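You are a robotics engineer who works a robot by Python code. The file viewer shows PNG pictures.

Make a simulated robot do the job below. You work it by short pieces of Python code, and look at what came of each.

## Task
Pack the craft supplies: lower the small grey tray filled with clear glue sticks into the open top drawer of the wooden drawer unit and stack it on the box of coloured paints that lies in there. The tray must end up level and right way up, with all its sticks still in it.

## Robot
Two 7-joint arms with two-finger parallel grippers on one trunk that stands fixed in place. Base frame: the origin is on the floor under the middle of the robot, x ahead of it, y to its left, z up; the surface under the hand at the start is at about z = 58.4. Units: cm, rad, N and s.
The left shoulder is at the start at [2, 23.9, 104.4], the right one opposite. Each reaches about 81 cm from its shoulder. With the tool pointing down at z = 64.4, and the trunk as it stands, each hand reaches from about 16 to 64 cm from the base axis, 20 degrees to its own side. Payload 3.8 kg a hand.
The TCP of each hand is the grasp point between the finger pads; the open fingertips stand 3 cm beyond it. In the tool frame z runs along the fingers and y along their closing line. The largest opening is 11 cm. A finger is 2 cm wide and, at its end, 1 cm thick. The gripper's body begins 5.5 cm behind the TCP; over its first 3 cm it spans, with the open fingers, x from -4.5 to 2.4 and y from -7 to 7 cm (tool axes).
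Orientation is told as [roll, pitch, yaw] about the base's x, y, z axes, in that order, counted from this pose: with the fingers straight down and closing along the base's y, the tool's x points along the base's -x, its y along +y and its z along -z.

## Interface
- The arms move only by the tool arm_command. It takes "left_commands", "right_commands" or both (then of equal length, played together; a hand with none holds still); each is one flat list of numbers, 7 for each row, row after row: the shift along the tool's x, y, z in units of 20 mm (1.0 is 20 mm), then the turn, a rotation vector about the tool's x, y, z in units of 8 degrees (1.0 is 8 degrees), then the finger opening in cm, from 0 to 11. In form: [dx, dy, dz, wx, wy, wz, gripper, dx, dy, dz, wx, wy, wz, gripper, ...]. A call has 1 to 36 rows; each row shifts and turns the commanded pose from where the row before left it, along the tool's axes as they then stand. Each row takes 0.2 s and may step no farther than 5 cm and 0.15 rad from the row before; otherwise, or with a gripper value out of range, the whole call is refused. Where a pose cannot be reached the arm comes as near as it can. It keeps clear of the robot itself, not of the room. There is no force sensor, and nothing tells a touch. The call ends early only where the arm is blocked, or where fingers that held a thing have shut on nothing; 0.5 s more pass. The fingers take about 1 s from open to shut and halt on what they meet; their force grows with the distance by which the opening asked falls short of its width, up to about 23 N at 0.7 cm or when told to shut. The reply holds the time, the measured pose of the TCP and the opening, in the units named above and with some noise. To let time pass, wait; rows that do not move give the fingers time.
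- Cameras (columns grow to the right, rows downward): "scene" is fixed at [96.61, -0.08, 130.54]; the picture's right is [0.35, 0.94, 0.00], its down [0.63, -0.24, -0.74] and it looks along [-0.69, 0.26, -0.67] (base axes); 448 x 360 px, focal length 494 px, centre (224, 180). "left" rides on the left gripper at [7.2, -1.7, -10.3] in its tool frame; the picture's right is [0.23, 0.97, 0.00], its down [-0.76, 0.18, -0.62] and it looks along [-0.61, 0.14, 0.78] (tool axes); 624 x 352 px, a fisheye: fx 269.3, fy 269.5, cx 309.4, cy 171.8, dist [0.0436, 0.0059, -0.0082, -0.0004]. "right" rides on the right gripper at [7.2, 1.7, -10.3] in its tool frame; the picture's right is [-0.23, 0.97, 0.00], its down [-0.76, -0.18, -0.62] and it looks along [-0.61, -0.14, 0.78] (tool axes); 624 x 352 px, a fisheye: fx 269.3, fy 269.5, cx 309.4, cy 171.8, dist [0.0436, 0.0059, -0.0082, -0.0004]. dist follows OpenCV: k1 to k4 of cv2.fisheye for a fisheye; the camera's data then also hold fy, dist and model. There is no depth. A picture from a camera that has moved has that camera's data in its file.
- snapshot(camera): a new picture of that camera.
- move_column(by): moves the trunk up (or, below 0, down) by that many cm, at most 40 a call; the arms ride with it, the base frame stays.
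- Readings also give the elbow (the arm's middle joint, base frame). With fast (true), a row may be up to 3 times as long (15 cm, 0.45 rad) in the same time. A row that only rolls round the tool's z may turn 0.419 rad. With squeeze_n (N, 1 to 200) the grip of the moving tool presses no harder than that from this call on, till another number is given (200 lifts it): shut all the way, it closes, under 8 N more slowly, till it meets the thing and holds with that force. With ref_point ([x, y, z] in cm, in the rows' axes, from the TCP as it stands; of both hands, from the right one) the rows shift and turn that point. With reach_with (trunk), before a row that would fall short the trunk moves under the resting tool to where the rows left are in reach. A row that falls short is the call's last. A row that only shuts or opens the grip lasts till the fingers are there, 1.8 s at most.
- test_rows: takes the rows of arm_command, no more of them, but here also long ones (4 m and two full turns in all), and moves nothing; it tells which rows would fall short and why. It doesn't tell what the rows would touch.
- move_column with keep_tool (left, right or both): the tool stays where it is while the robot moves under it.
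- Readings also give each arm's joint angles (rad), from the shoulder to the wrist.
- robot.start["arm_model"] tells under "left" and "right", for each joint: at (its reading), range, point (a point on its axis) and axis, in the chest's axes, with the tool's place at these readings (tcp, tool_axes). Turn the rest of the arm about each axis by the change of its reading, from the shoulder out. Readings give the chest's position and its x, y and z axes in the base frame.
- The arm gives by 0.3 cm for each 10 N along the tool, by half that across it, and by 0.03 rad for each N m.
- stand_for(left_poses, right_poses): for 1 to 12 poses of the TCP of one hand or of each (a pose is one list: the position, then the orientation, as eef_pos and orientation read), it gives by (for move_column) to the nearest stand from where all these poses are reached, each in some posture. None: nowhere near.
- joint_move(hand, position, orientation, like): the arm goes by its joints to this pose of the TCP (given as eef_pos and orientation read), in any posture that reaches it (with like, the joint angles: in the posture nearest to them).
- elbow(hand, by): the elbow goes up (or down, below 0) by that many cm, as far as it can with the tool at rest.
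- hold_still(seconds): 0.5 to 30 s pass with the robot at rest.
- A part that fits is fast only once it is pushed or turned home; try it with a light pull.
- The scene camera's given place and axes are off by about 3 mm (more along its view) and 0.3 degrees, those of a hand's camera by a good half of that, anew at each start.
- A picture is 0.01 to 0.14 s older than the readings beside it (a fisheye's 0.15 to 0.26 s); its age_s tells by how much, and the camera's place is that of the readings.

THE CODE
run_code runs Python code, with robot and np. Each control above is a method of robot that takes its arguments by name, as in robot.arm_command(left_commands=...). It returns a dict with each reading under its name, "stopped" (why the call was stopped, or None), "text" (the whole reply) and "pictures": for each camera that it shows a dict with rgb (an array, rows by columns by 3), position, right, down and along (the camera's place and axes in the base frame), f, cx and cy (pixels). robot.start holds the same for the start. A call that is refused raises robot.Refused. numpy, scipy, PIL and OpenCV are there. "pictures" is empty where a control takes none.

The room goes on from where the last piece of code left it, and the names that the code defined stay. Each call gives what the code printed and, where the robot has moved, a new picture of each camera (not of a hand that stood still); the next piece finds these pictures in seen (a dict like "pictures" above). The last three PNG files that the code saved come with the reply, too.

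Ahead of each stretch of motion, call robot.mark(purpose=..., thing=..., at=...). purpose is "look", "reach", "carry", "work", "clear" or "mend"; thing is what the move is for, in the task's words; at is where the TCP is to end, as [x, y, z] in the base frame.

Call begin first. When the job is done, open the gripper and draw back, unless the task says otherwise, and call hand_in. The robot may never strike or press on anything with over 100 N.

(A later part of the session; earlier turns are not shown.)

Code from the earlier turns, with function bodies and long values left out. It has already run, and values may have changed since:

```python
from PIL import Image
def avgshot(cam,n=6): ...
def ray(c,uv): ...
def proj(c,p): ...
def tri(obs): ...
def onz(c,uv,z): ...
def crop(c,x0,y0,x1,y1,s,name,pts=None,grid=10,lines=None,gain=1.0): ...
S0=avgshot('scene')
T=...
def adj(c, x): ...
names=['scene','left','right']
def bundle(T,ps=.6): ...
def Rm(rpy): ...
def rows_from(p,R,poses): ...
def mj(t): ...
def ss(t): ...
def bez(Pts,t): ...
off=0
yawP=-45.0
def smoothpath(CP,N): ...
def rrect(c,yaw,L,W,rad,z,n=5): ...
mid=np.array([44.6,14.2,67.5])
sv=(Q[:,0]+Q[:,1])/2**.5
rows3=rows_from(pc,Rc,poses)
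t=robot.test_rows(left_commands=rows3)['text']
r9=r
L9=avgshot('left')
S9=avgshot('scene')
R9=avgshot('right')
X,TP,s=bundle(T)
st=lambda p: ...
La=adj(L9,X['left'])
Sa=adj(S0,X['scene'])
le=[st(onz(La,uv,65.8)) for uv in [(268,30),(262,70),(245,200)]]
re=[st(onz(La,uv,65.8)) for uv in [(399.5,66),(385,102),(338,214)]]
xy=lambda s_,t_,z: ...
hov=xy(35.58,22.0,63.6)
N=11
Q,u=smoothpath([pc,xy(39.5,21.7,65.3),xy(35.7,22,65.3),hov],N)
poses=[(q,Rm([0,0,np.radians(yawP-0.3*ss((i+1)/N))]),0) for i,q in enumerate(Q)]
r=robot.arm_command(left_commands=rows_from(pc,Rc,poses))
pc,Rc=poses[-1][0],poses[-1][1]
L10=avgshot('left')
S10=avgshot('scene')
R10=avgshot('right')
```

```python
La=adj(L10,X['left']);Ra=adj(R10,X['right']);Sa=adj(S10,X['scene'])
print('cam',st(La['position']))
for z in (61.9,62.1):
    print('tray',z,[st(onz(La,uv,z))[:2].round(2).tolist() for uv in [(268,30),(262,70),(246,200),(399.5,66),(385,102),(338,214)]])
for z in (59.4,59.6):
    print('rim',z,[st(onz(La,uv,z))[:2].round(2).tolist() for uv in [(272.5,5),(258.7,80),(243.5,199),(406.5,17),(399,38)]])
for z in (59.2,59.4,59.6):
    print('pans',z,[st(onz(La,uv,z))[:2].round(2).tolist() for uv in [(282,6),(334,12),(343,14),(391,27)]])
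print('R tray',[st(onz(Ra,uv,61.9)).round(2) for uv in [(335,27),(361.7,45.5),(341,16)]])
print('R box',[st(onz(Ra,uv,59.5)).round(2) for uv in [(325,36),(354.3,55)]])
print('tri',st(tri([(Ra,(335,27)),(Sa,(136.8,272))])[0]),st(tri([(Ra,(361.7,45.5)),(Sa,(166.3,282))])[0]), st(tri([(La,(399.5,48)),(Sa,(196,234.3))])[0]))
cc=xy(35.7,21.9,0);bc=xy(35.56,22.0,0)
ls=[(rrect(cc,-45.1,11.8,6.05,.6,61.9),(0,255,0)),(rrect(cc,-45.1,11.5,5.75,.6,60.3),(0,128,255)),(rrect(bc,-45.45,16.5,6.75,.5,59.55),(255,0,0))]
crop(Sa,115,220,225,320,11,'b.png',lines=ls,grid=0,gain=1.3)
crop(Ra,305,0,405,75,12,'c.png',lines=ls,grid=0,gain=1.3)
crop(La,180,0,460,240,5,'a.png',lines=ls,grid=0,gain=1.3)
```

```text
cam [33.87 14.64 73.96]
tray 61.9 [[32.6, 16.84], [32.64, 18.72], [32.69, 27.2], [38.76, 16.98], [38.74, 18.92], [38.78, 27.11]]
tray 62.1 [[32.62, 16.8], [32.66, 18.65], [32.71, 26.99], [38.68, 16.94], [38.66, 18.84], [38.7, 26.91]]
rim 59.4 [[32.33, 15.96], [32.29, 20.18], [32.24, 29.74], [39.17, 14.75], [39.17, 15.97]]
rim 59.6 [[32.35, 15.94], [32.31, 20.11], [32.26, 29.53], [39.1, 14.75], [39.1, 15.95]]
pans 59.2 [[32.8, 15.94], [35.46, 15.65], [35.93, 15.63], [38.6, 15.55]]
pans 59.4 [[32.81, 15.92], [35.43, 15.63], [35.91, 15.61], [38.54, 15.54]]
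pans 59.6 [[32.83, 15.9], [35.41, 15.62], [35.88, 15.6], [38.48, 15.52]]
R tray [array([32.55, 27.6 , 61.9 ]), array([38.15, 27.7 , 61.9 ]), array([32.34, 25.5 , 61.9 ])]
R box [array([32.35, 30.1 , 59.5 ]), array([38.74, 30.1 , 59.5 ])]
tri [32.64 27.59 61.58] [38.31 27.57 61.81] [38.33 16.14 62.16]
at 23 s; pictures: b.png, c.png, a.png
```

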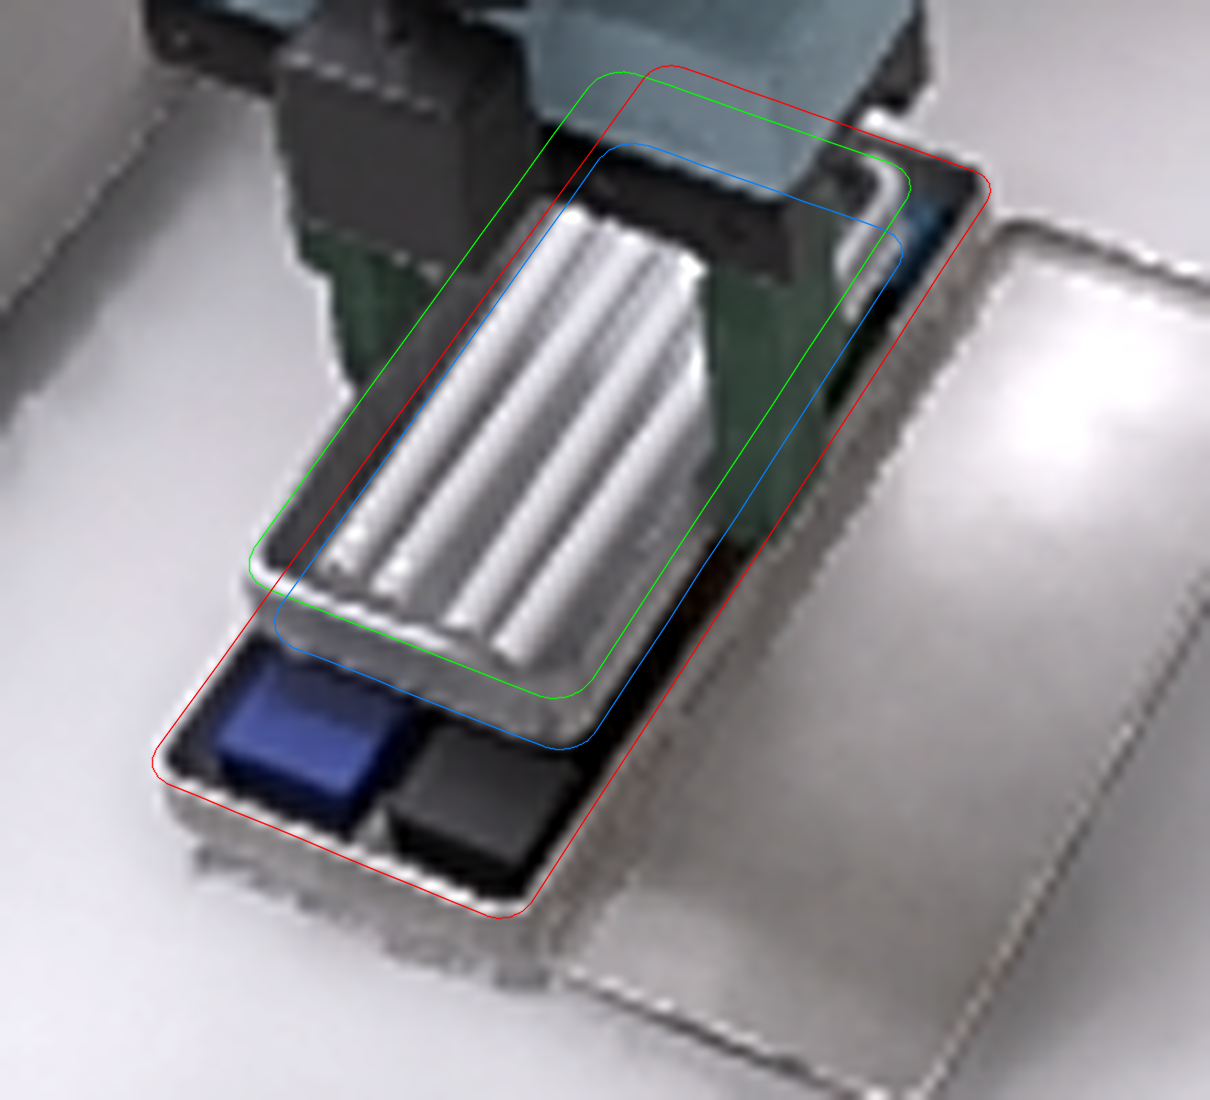

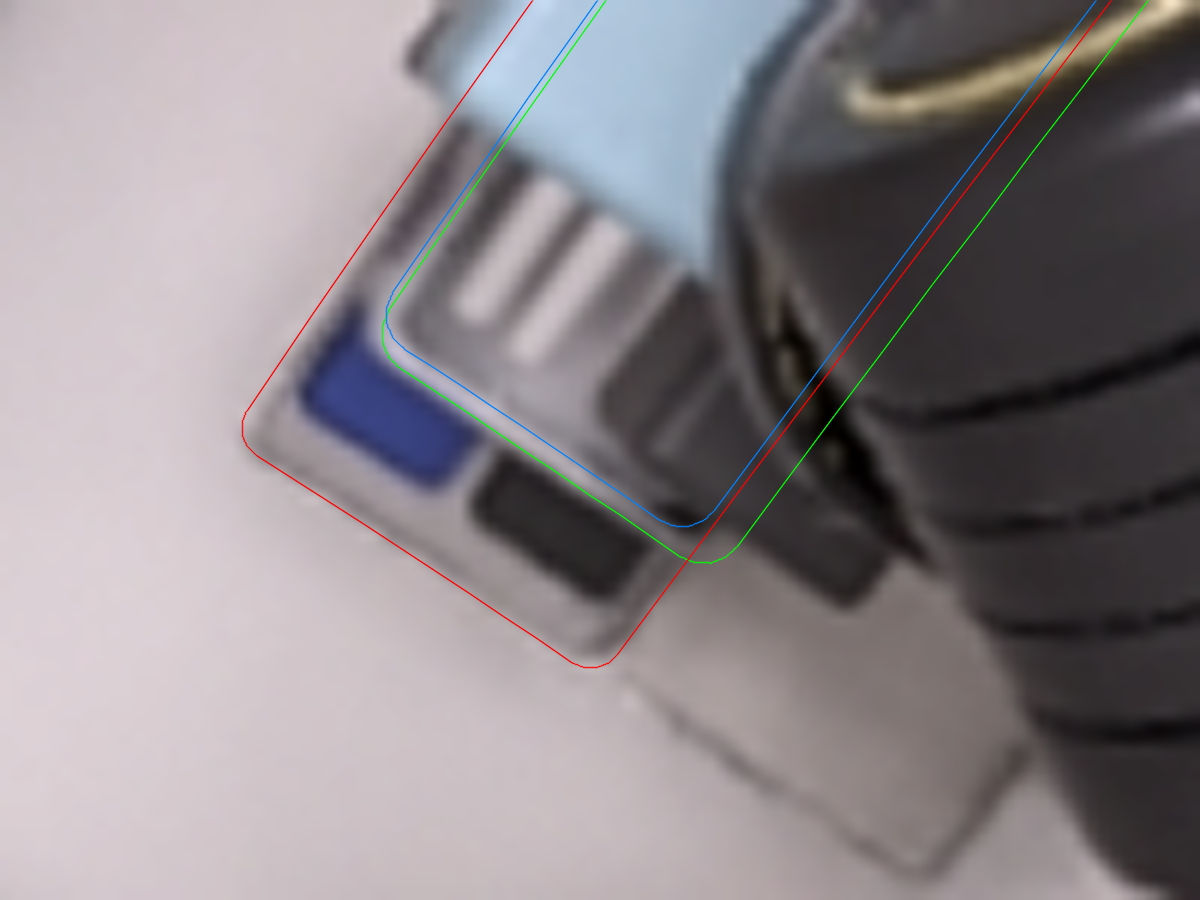

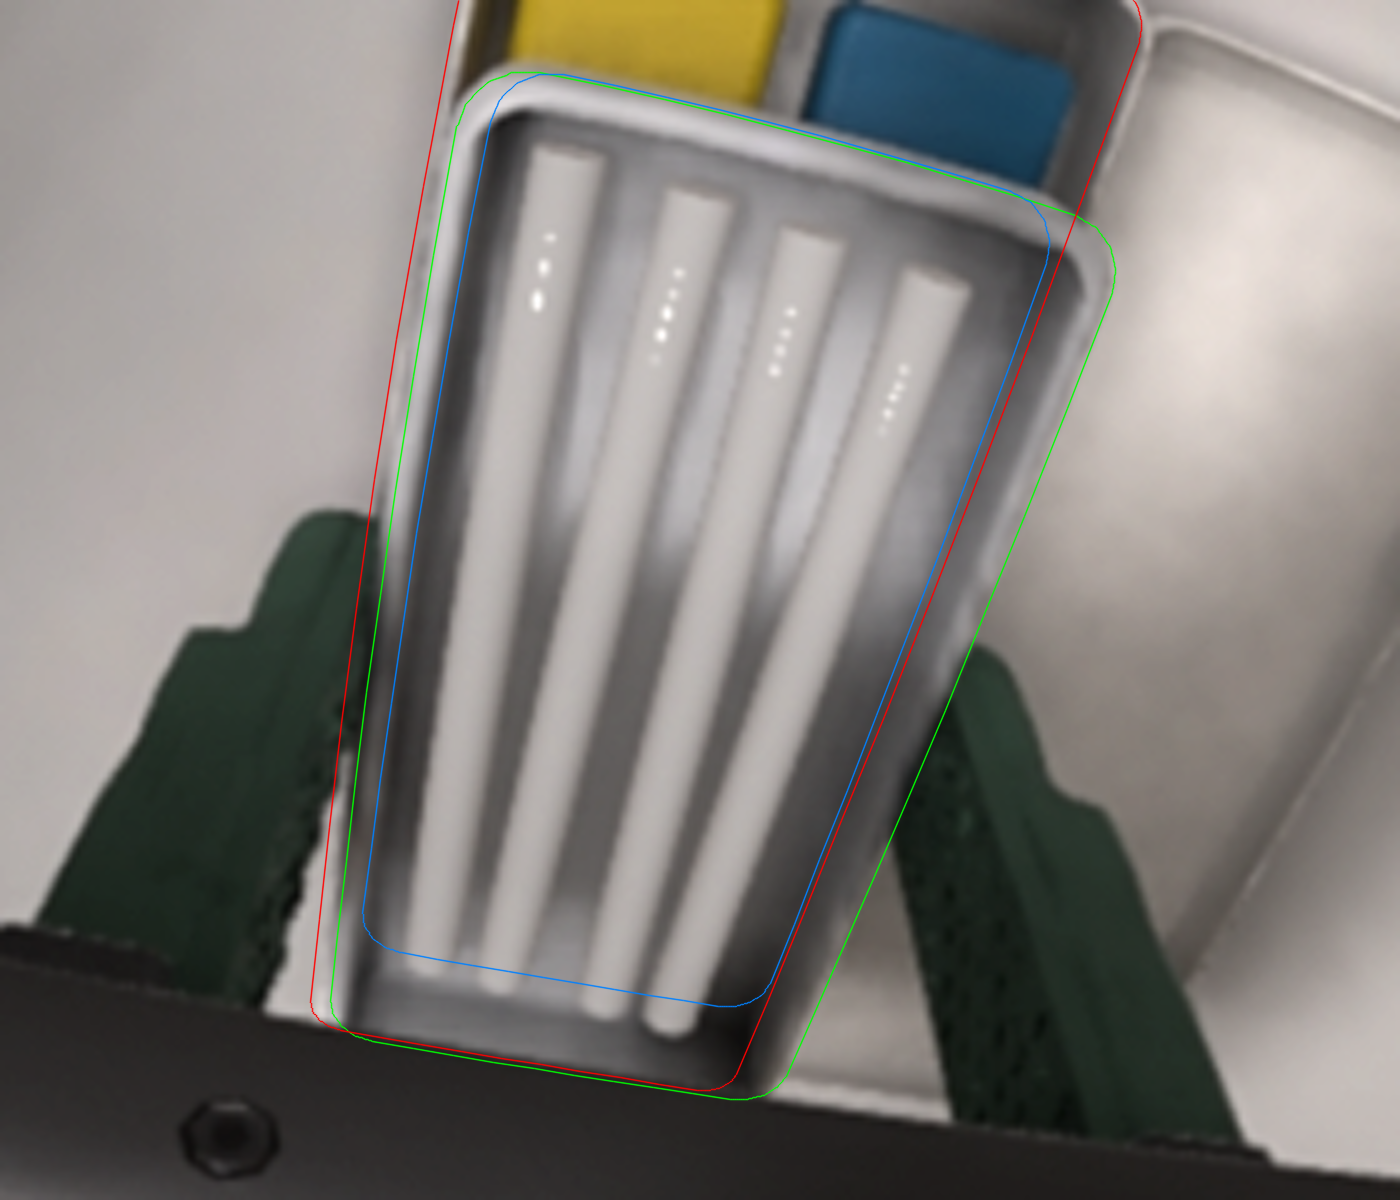

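```python
N=5
poses=[(pc+np.array([0,0,-1.0])*ss(i/N),Rc,0) for i in range(1,N+1)]
r=robot.arm_command(left_commands=rows_from(pc,Rc,poses));pc,Rc=poses[-1][0],poses[-1][1]
print(r['text'][:160],r['stopped'],st(r['left_eef_pos']),pc);r11=r
L11=avgshot('left');S11=avgshot('scene');R11=avgshot('right')
La=adj(L11,X['left']);Ra=adj(R11,X['right']);Sa=adj(S11,X['scene'])
print(L10['position'],L11['position'])
crop(L11,180,0,460,240,5,'a.png',grid=20,gain=1.3)
crop(S11,115,220,225,320,11,'b.png',gain=1.3)
crop(R11,305,0,405,75,12,'c.png')
```

```text
clock: 23.8
left_eef_pos: [40.75, 9.64, 62.9]
left_orientation: [-0.001, -0.002, -0.787]
left_grip_width: 5.93
left_joint angles: [1.037, 0.466, -1.557, 1.628,  None [35.63 22.   62.9 ] [40.72  9.6  62.6 ]
[34.39 13.55 73.88] [34.25 13.55 73.2 ]
at 24 s; pictures: scene, left, a.png, b.png, c.png
```

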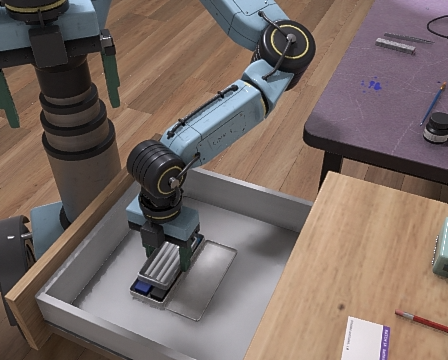

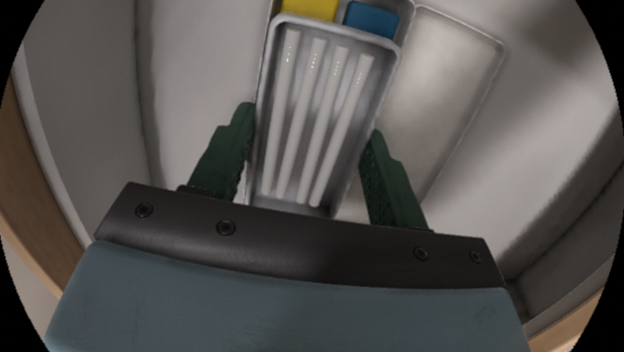

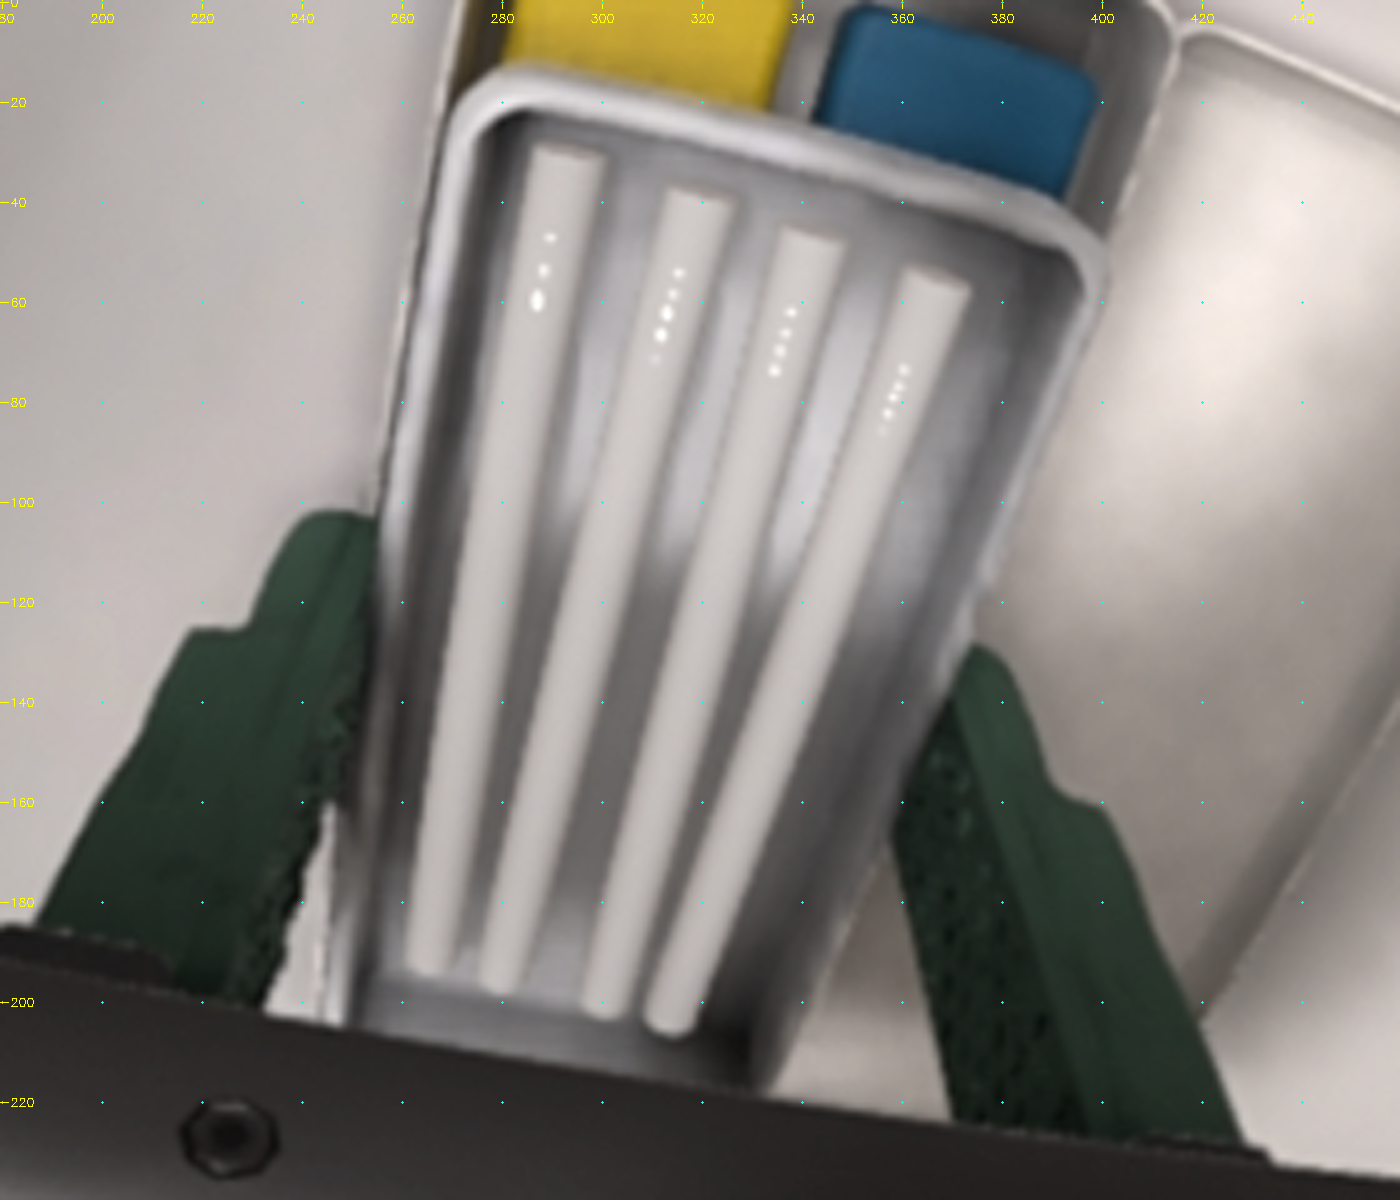

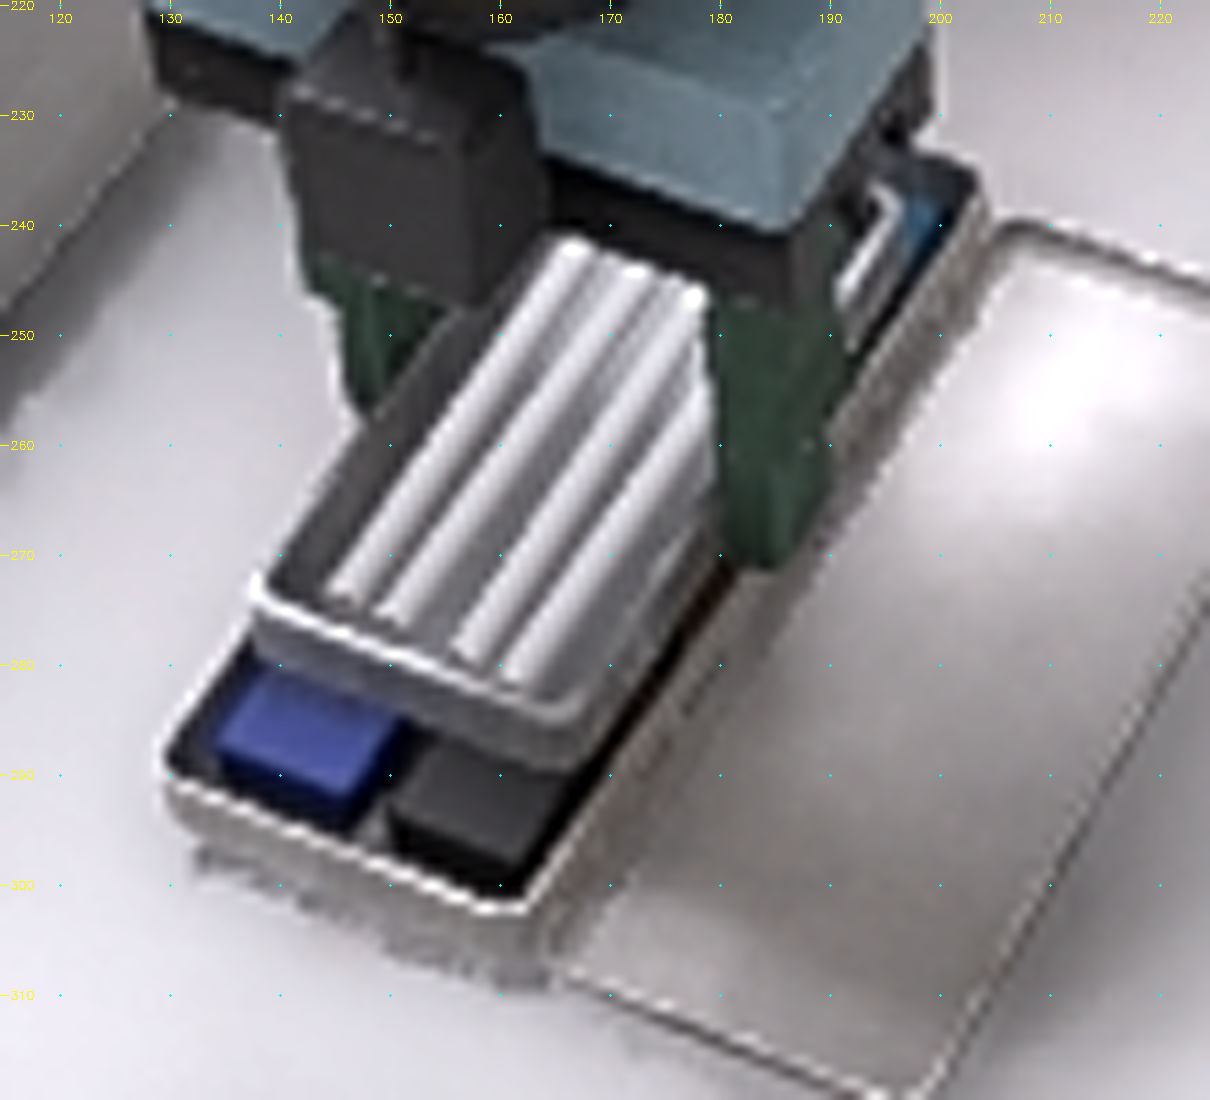

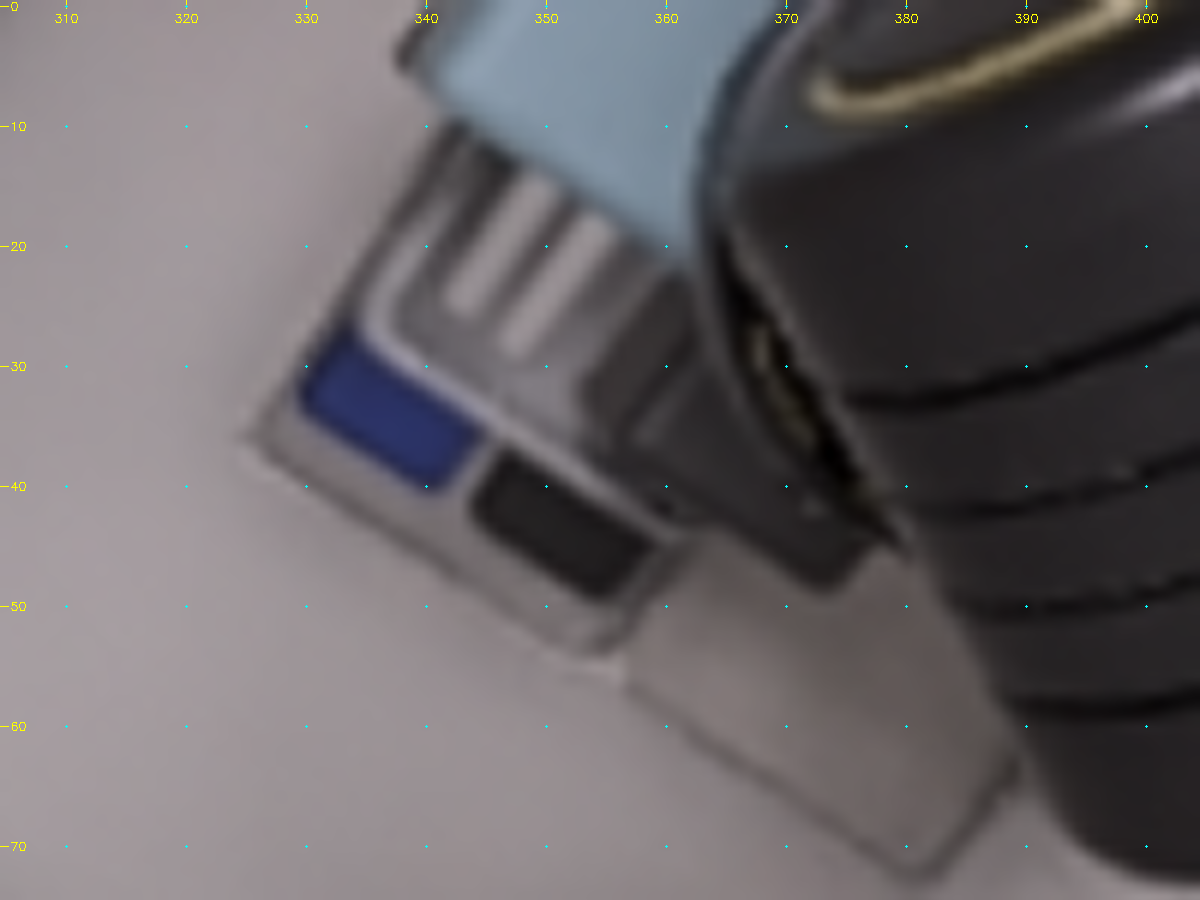

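```python
end=np.array([45,25,84.])
robot.mark(purpose="clear",thing="small grey tray of glue sticks",at=end.tolist())
poses=[(pc+[0,0,.15],Rc,5.6),(pc+[0,0,.25],Rc,6.2),(pc+[0,0,.3],Rc,6.9),(pc+[0,0,.4],Rc,7.7),(pc+[0,0,.6],Rc,8.2)]
r=robot.arm_command(left_commands=rows_from(pc,Rc,poses));pc,Rc=poses[-1][0],poses[-1][1]
print(r['text'][:160],r['stopped'])
L12=avgshot('left');S12=avgshot('scene');R12=avgshot('right')
crop(L12,180,0,460,240,5,'a.png',grid=20,gain=1.3)
crop(S12,115,220,225,320,11,'b.png',gain=1.3)
```

```text
clock: 25.5
left_eef_pos: [40.67, 9.56, 63.19]
left_orientation: [-0.002, -0.002, -0.79]
left_grip_width: 8.25
left_joint angles: [1.038, 0.468, -1.553, 1.632,  None
at 26 s; pictures: scene, left, a.png, b.png
```

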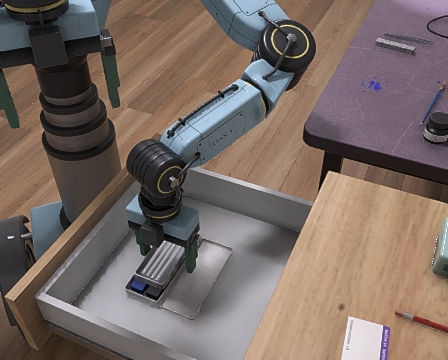

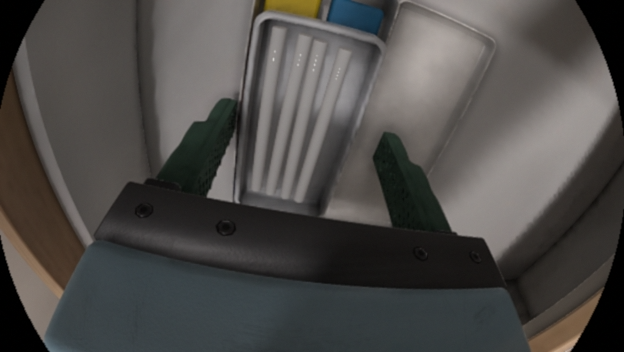

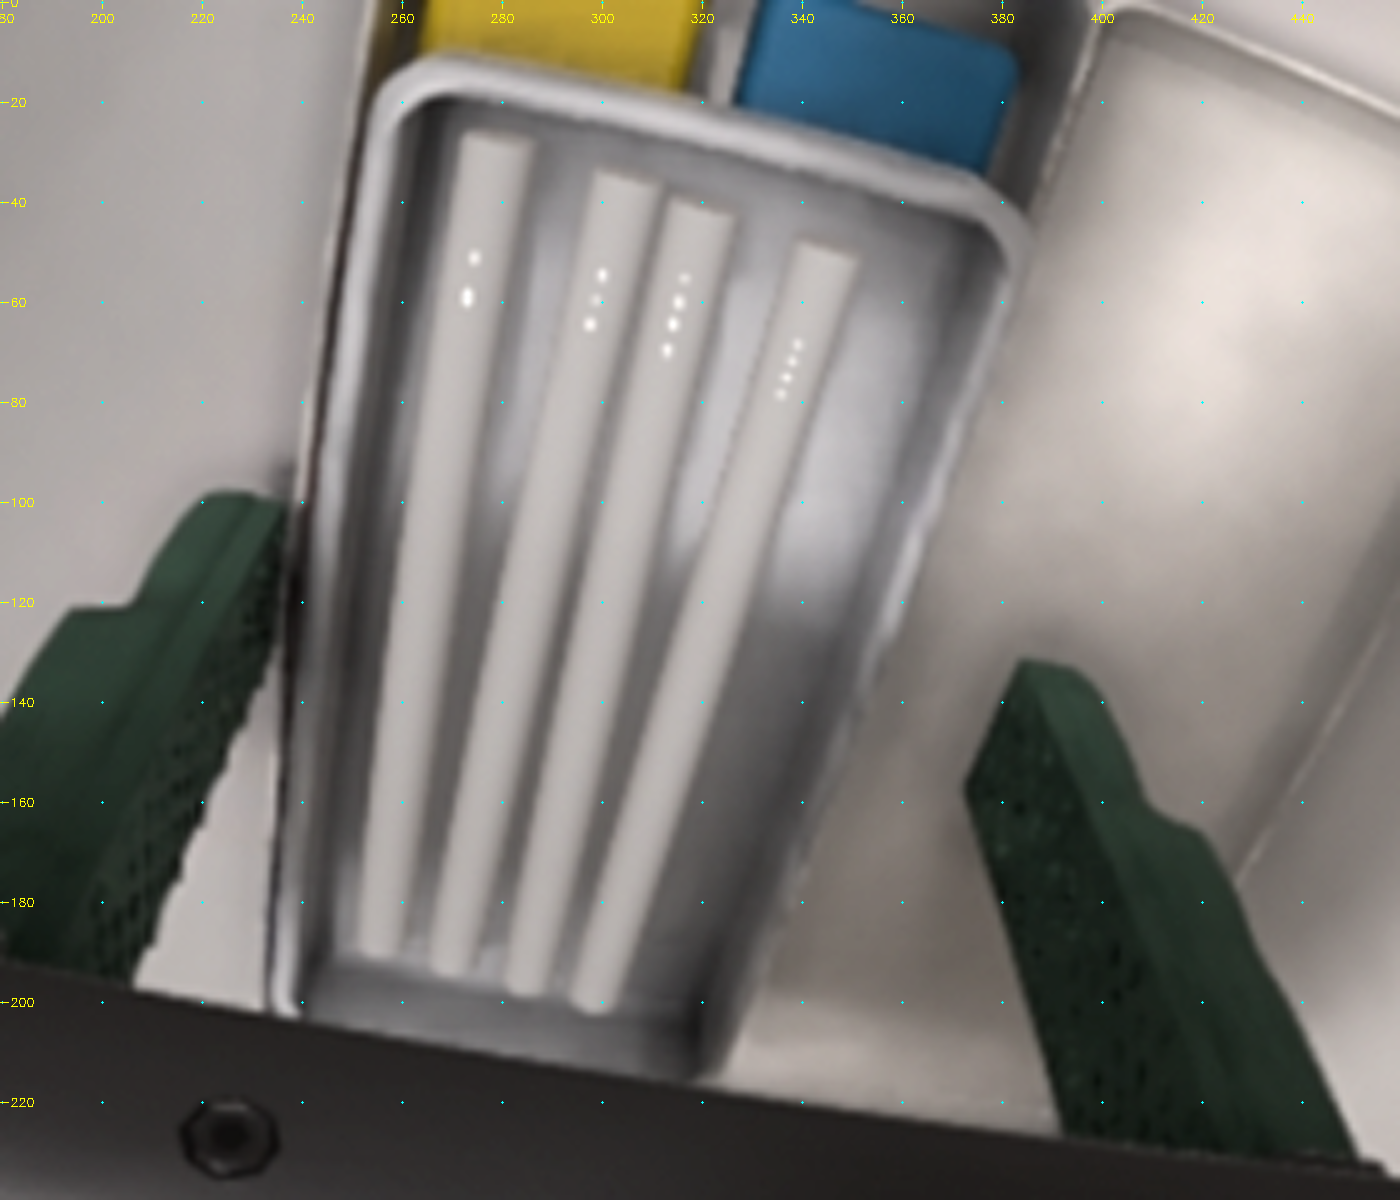

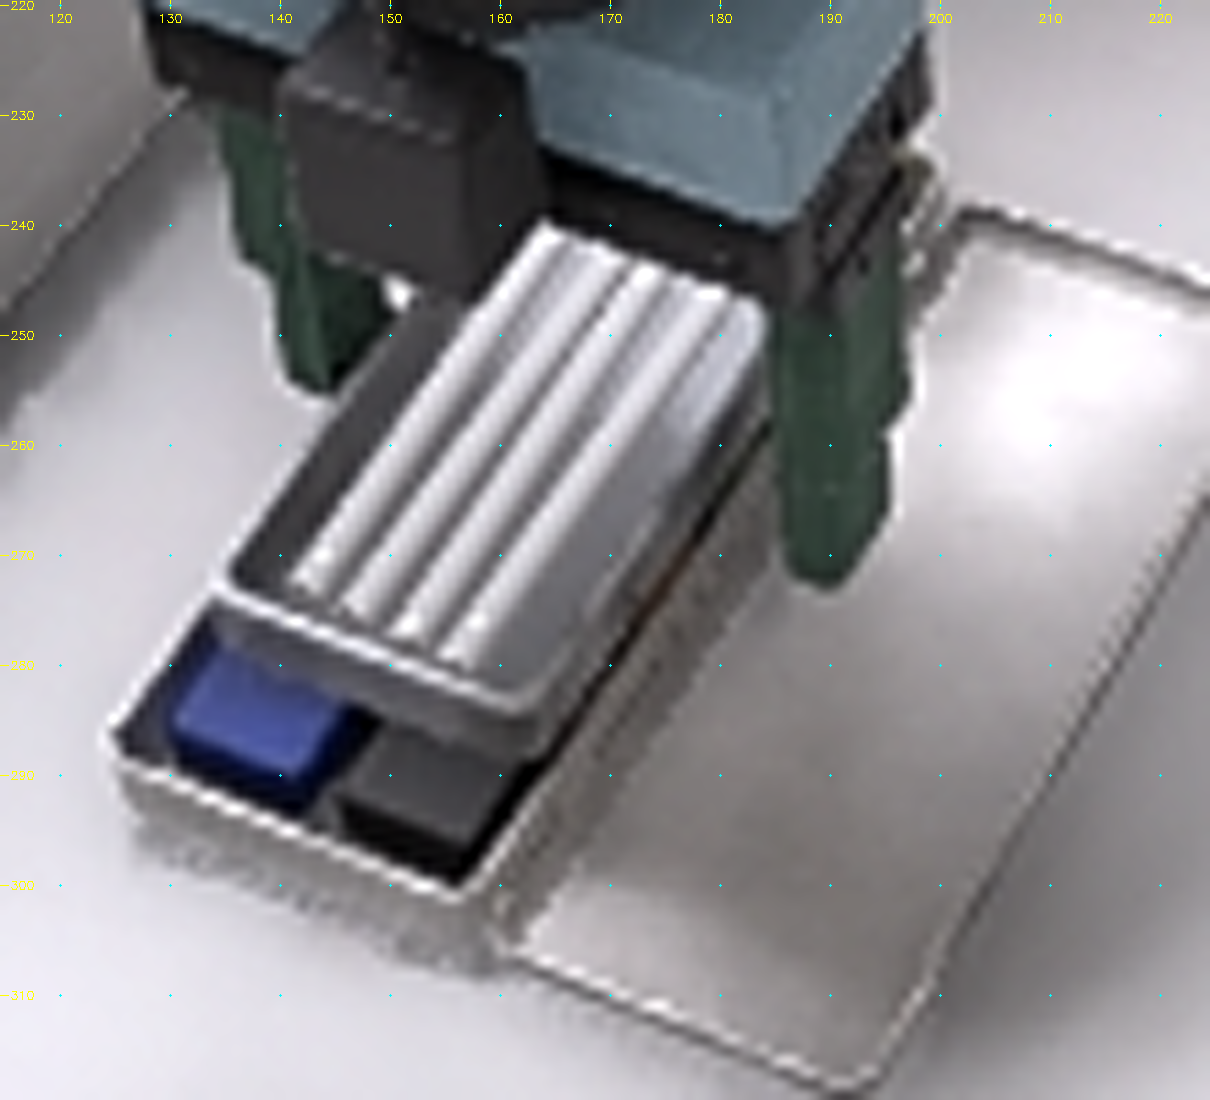

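```python
end=np.array([42,25,81.])
robot.mark(purpose="clear",thing="small grey tray of glue sticks",at=end.tolist())
N=16
Q,u=smoothpath([pc,pc+[0,0,4],pc+[0,0,7],[41.3,18,72],end],N)
poses=[(q,Rc,8.2+(9.5-8.2)*ss((i-1)/4)) for i,q in enumerate(Q)]
print(Q[:7],min(np.linalg.norm(q+[0,0,19]-np.array([42.2,6,np.clip(q[2]+19,95.5,110)])) for q in Q))
rows=rows_from(pc,Rc,poses)
t=robot.test_rows(left_commands=rows)['text'];print(t);assert t.startswith('every')
r=robot.arm_command(left_commands=rows);pc,Rc=poses[-1][0],poses[-1][1]
print(r['text'][:160],r['stopped'])
L13=avgshot('left');S13=avgshot('scene');R13=avgshot('right')
crop(L13,120,40,300,200,7,'a.png',grid=10,gain=1.2)
crop(S13,115,215,225,320,11,'b.png')
crop(R13,305,0,405,75,12,'c.png')
```

```text
[[40.72  9.6  63.47]
 [40.72  9.61 64.25]
 [40.72  9.7  65.45]
 [40.75 10.1  66.96]
 [40.82 11.06 68.54]
 [40.93 12.51 70.01]
 [41.06 14.23 71.38]] 9.283353060510205
every row is in reach
clock: 29.0
left_eef_pos: [41.99, 25.04, 81.02]
left_orientation: [0.0, -0.003, -0.791]
left_grip_width: 9.32
left_joint angles: [1.288, 0.935, -1.344, 1.932, 1 None
at 29 s; pictures: scene, left, a.png, b.png, c.png
```

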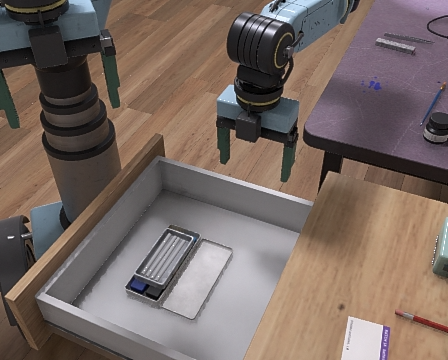

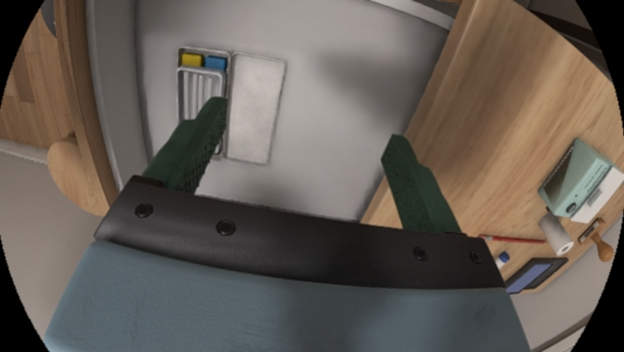

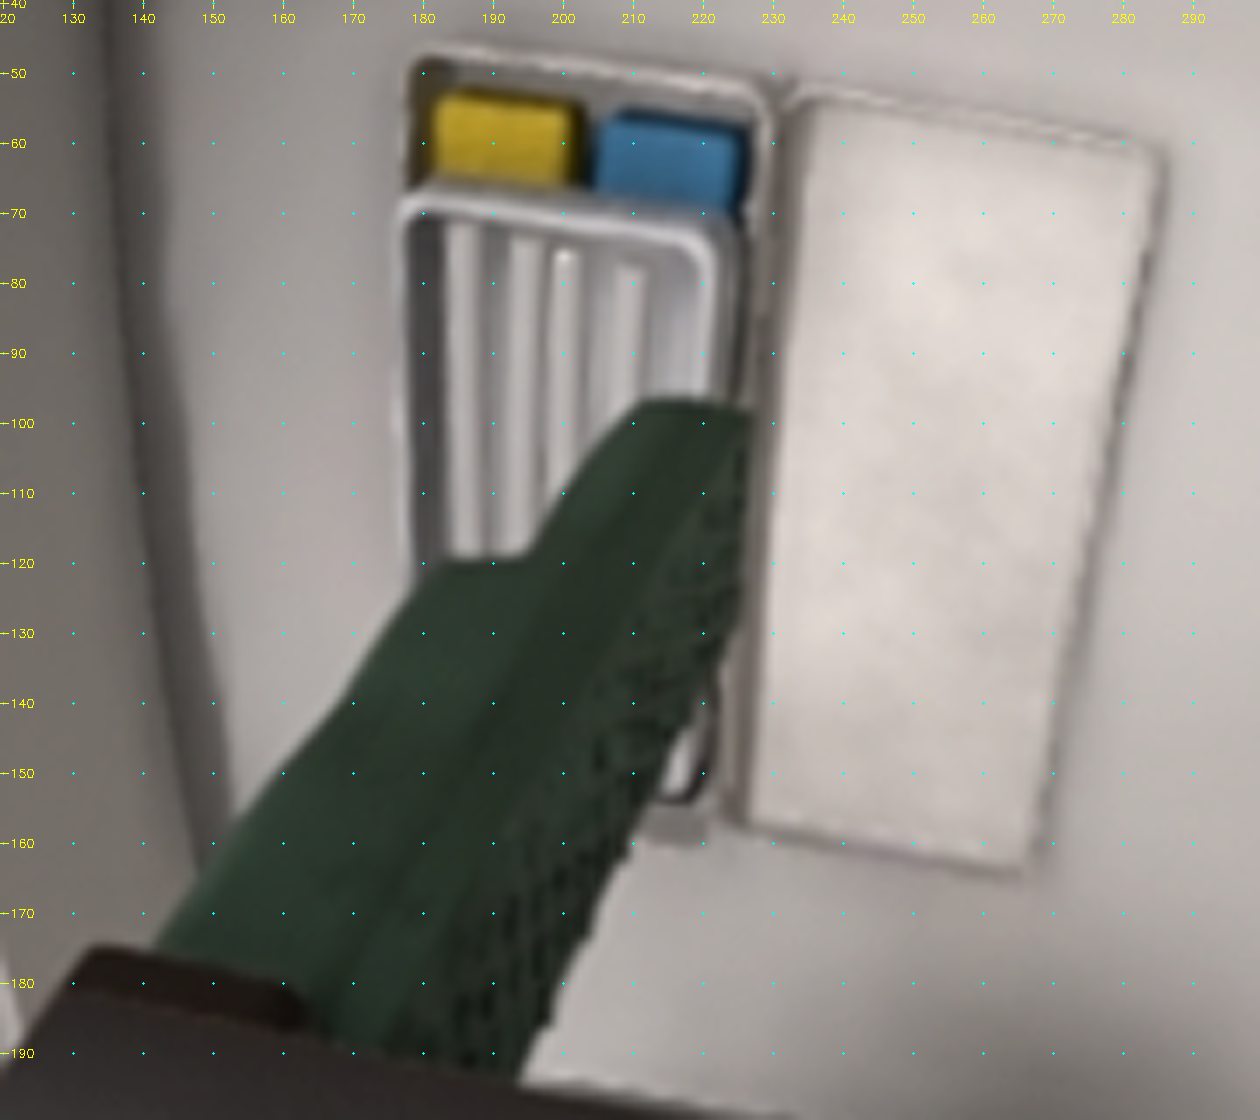

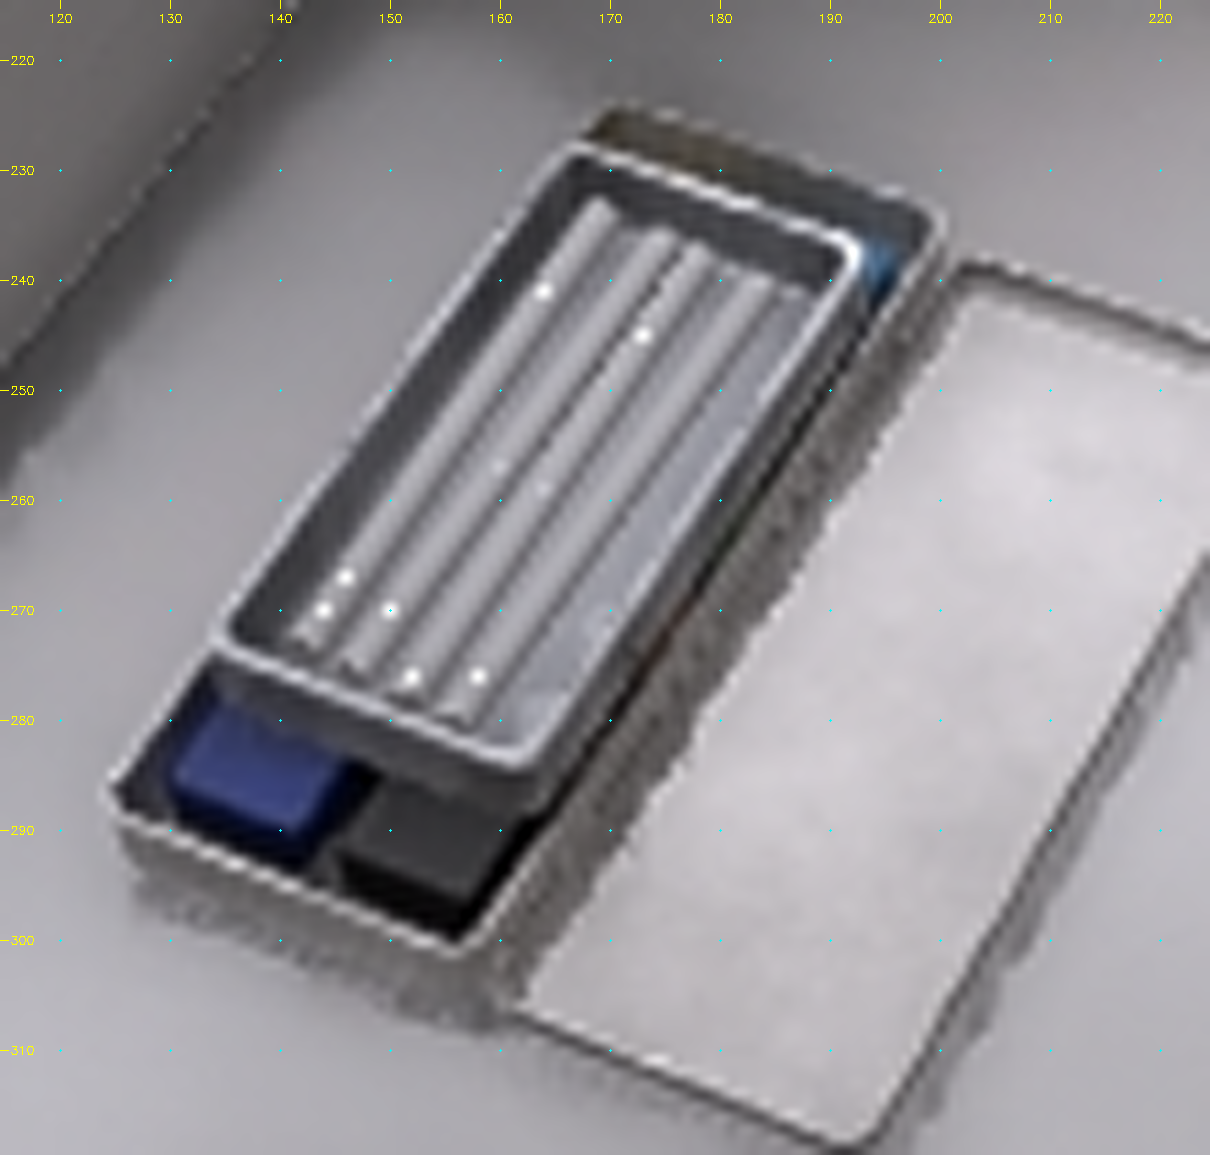

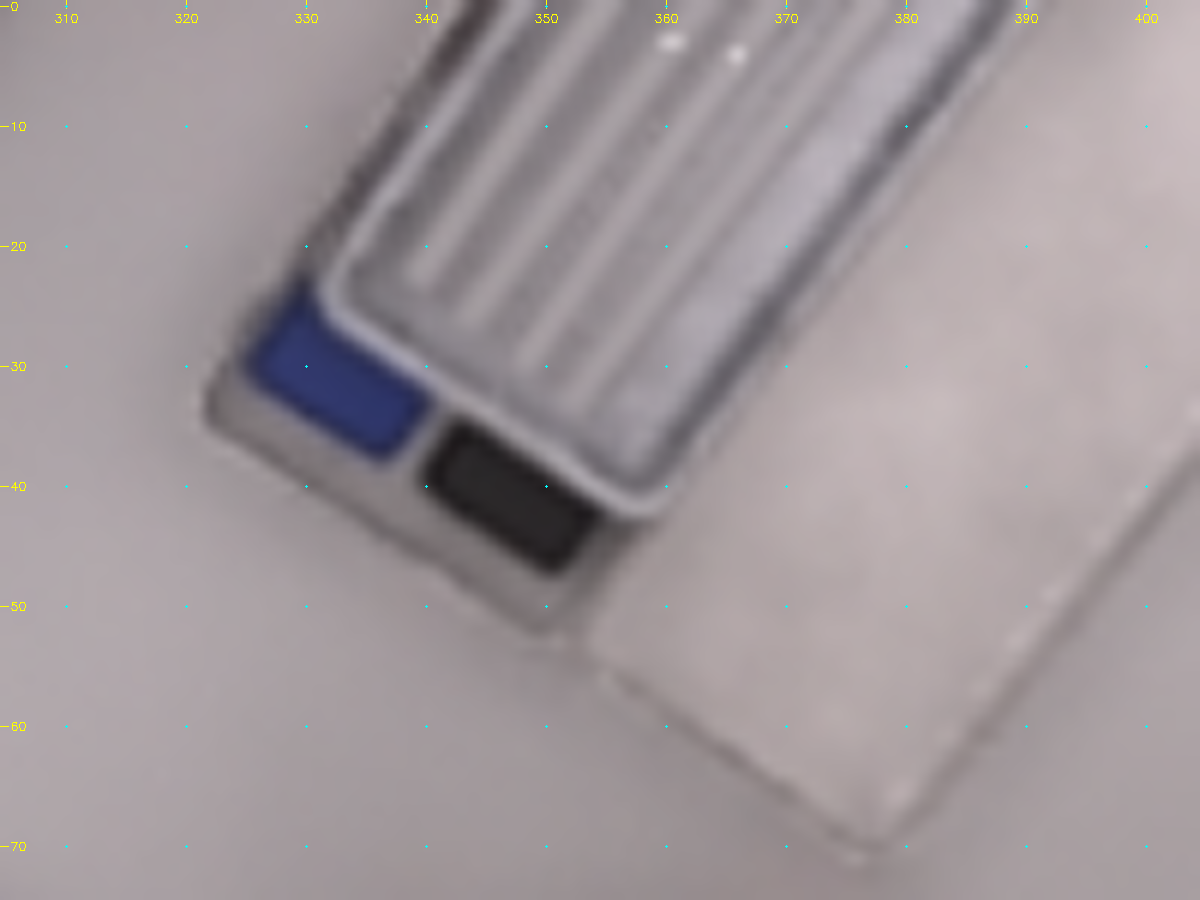

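```python
La=adj(L13,X['left']);Ra=adj(R13,X['right']);Sa=adj(S13,X['scene'])
C=np.array([st(tri(o)[0]) for o in [[(Sa,(166.3,228.3)),(La,(177.6,68.6))],[(Sa,(192,237.2)),(La,(220,74.7))],[(Sa,(162.3,283.5)),(Ra,(358.2,41.8))],[(Sa,(134.6,273)),(Ra,(331.8,24.7))]]])
a=np.linalg.lstsq(np.c_[C[:,:2],np.ones(4)],C[:,2],rcond=None)[0]
print(C,C.mean(0),'tilt deg',np.degrees(np.arctan(a[:2])))
B=np.array([st(onz(Sa,uv,59.55)) for uv in [(170,223.7),(200.5,234),(156.5,301.3),(124.3,287.7)]]);print('box',B.mean(0))
d=np.abs(S13['rgb'].astype(int)-S0['rgb'].astype(int)).max(2)
Image.fromarray(np.clip(d*4,0,255).astype(np.uint8)).resize((896,720)).save('a.png')
```

```text
[[32.06 16.23 60.99]
 [37.56 16.25 61.05]
 [37.56 27.53 60.98]
 [32.08 27.58 60.97]] [34.81 21.9  61.  ] tilt deg [ 0.41 -0.23]
box [34.65 21.95 59.55]
at 29 s; pictures: a.png
```

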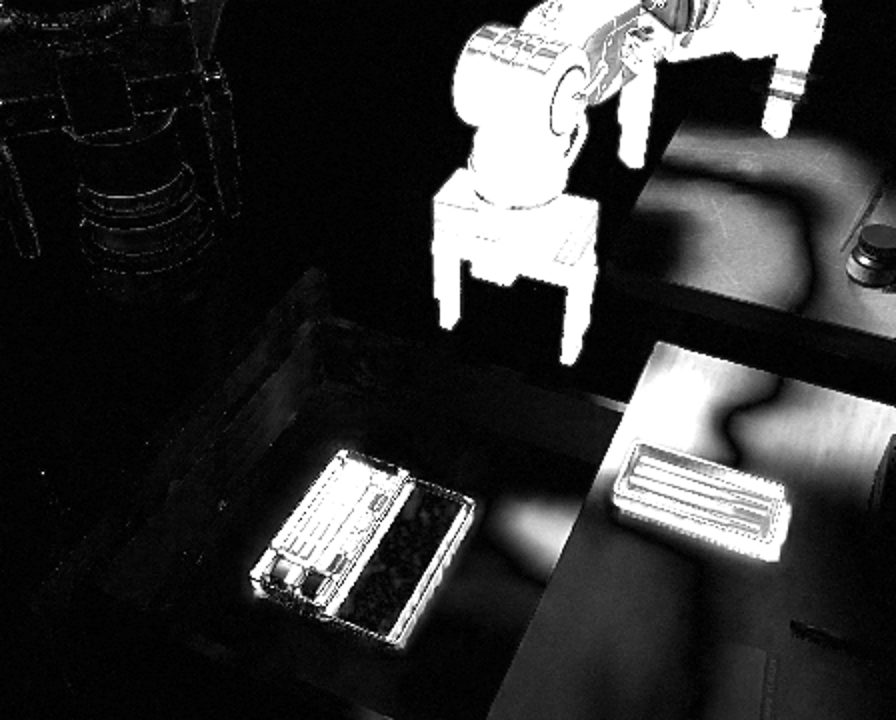

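Request:
hand_in()

```text
Handed in.
```

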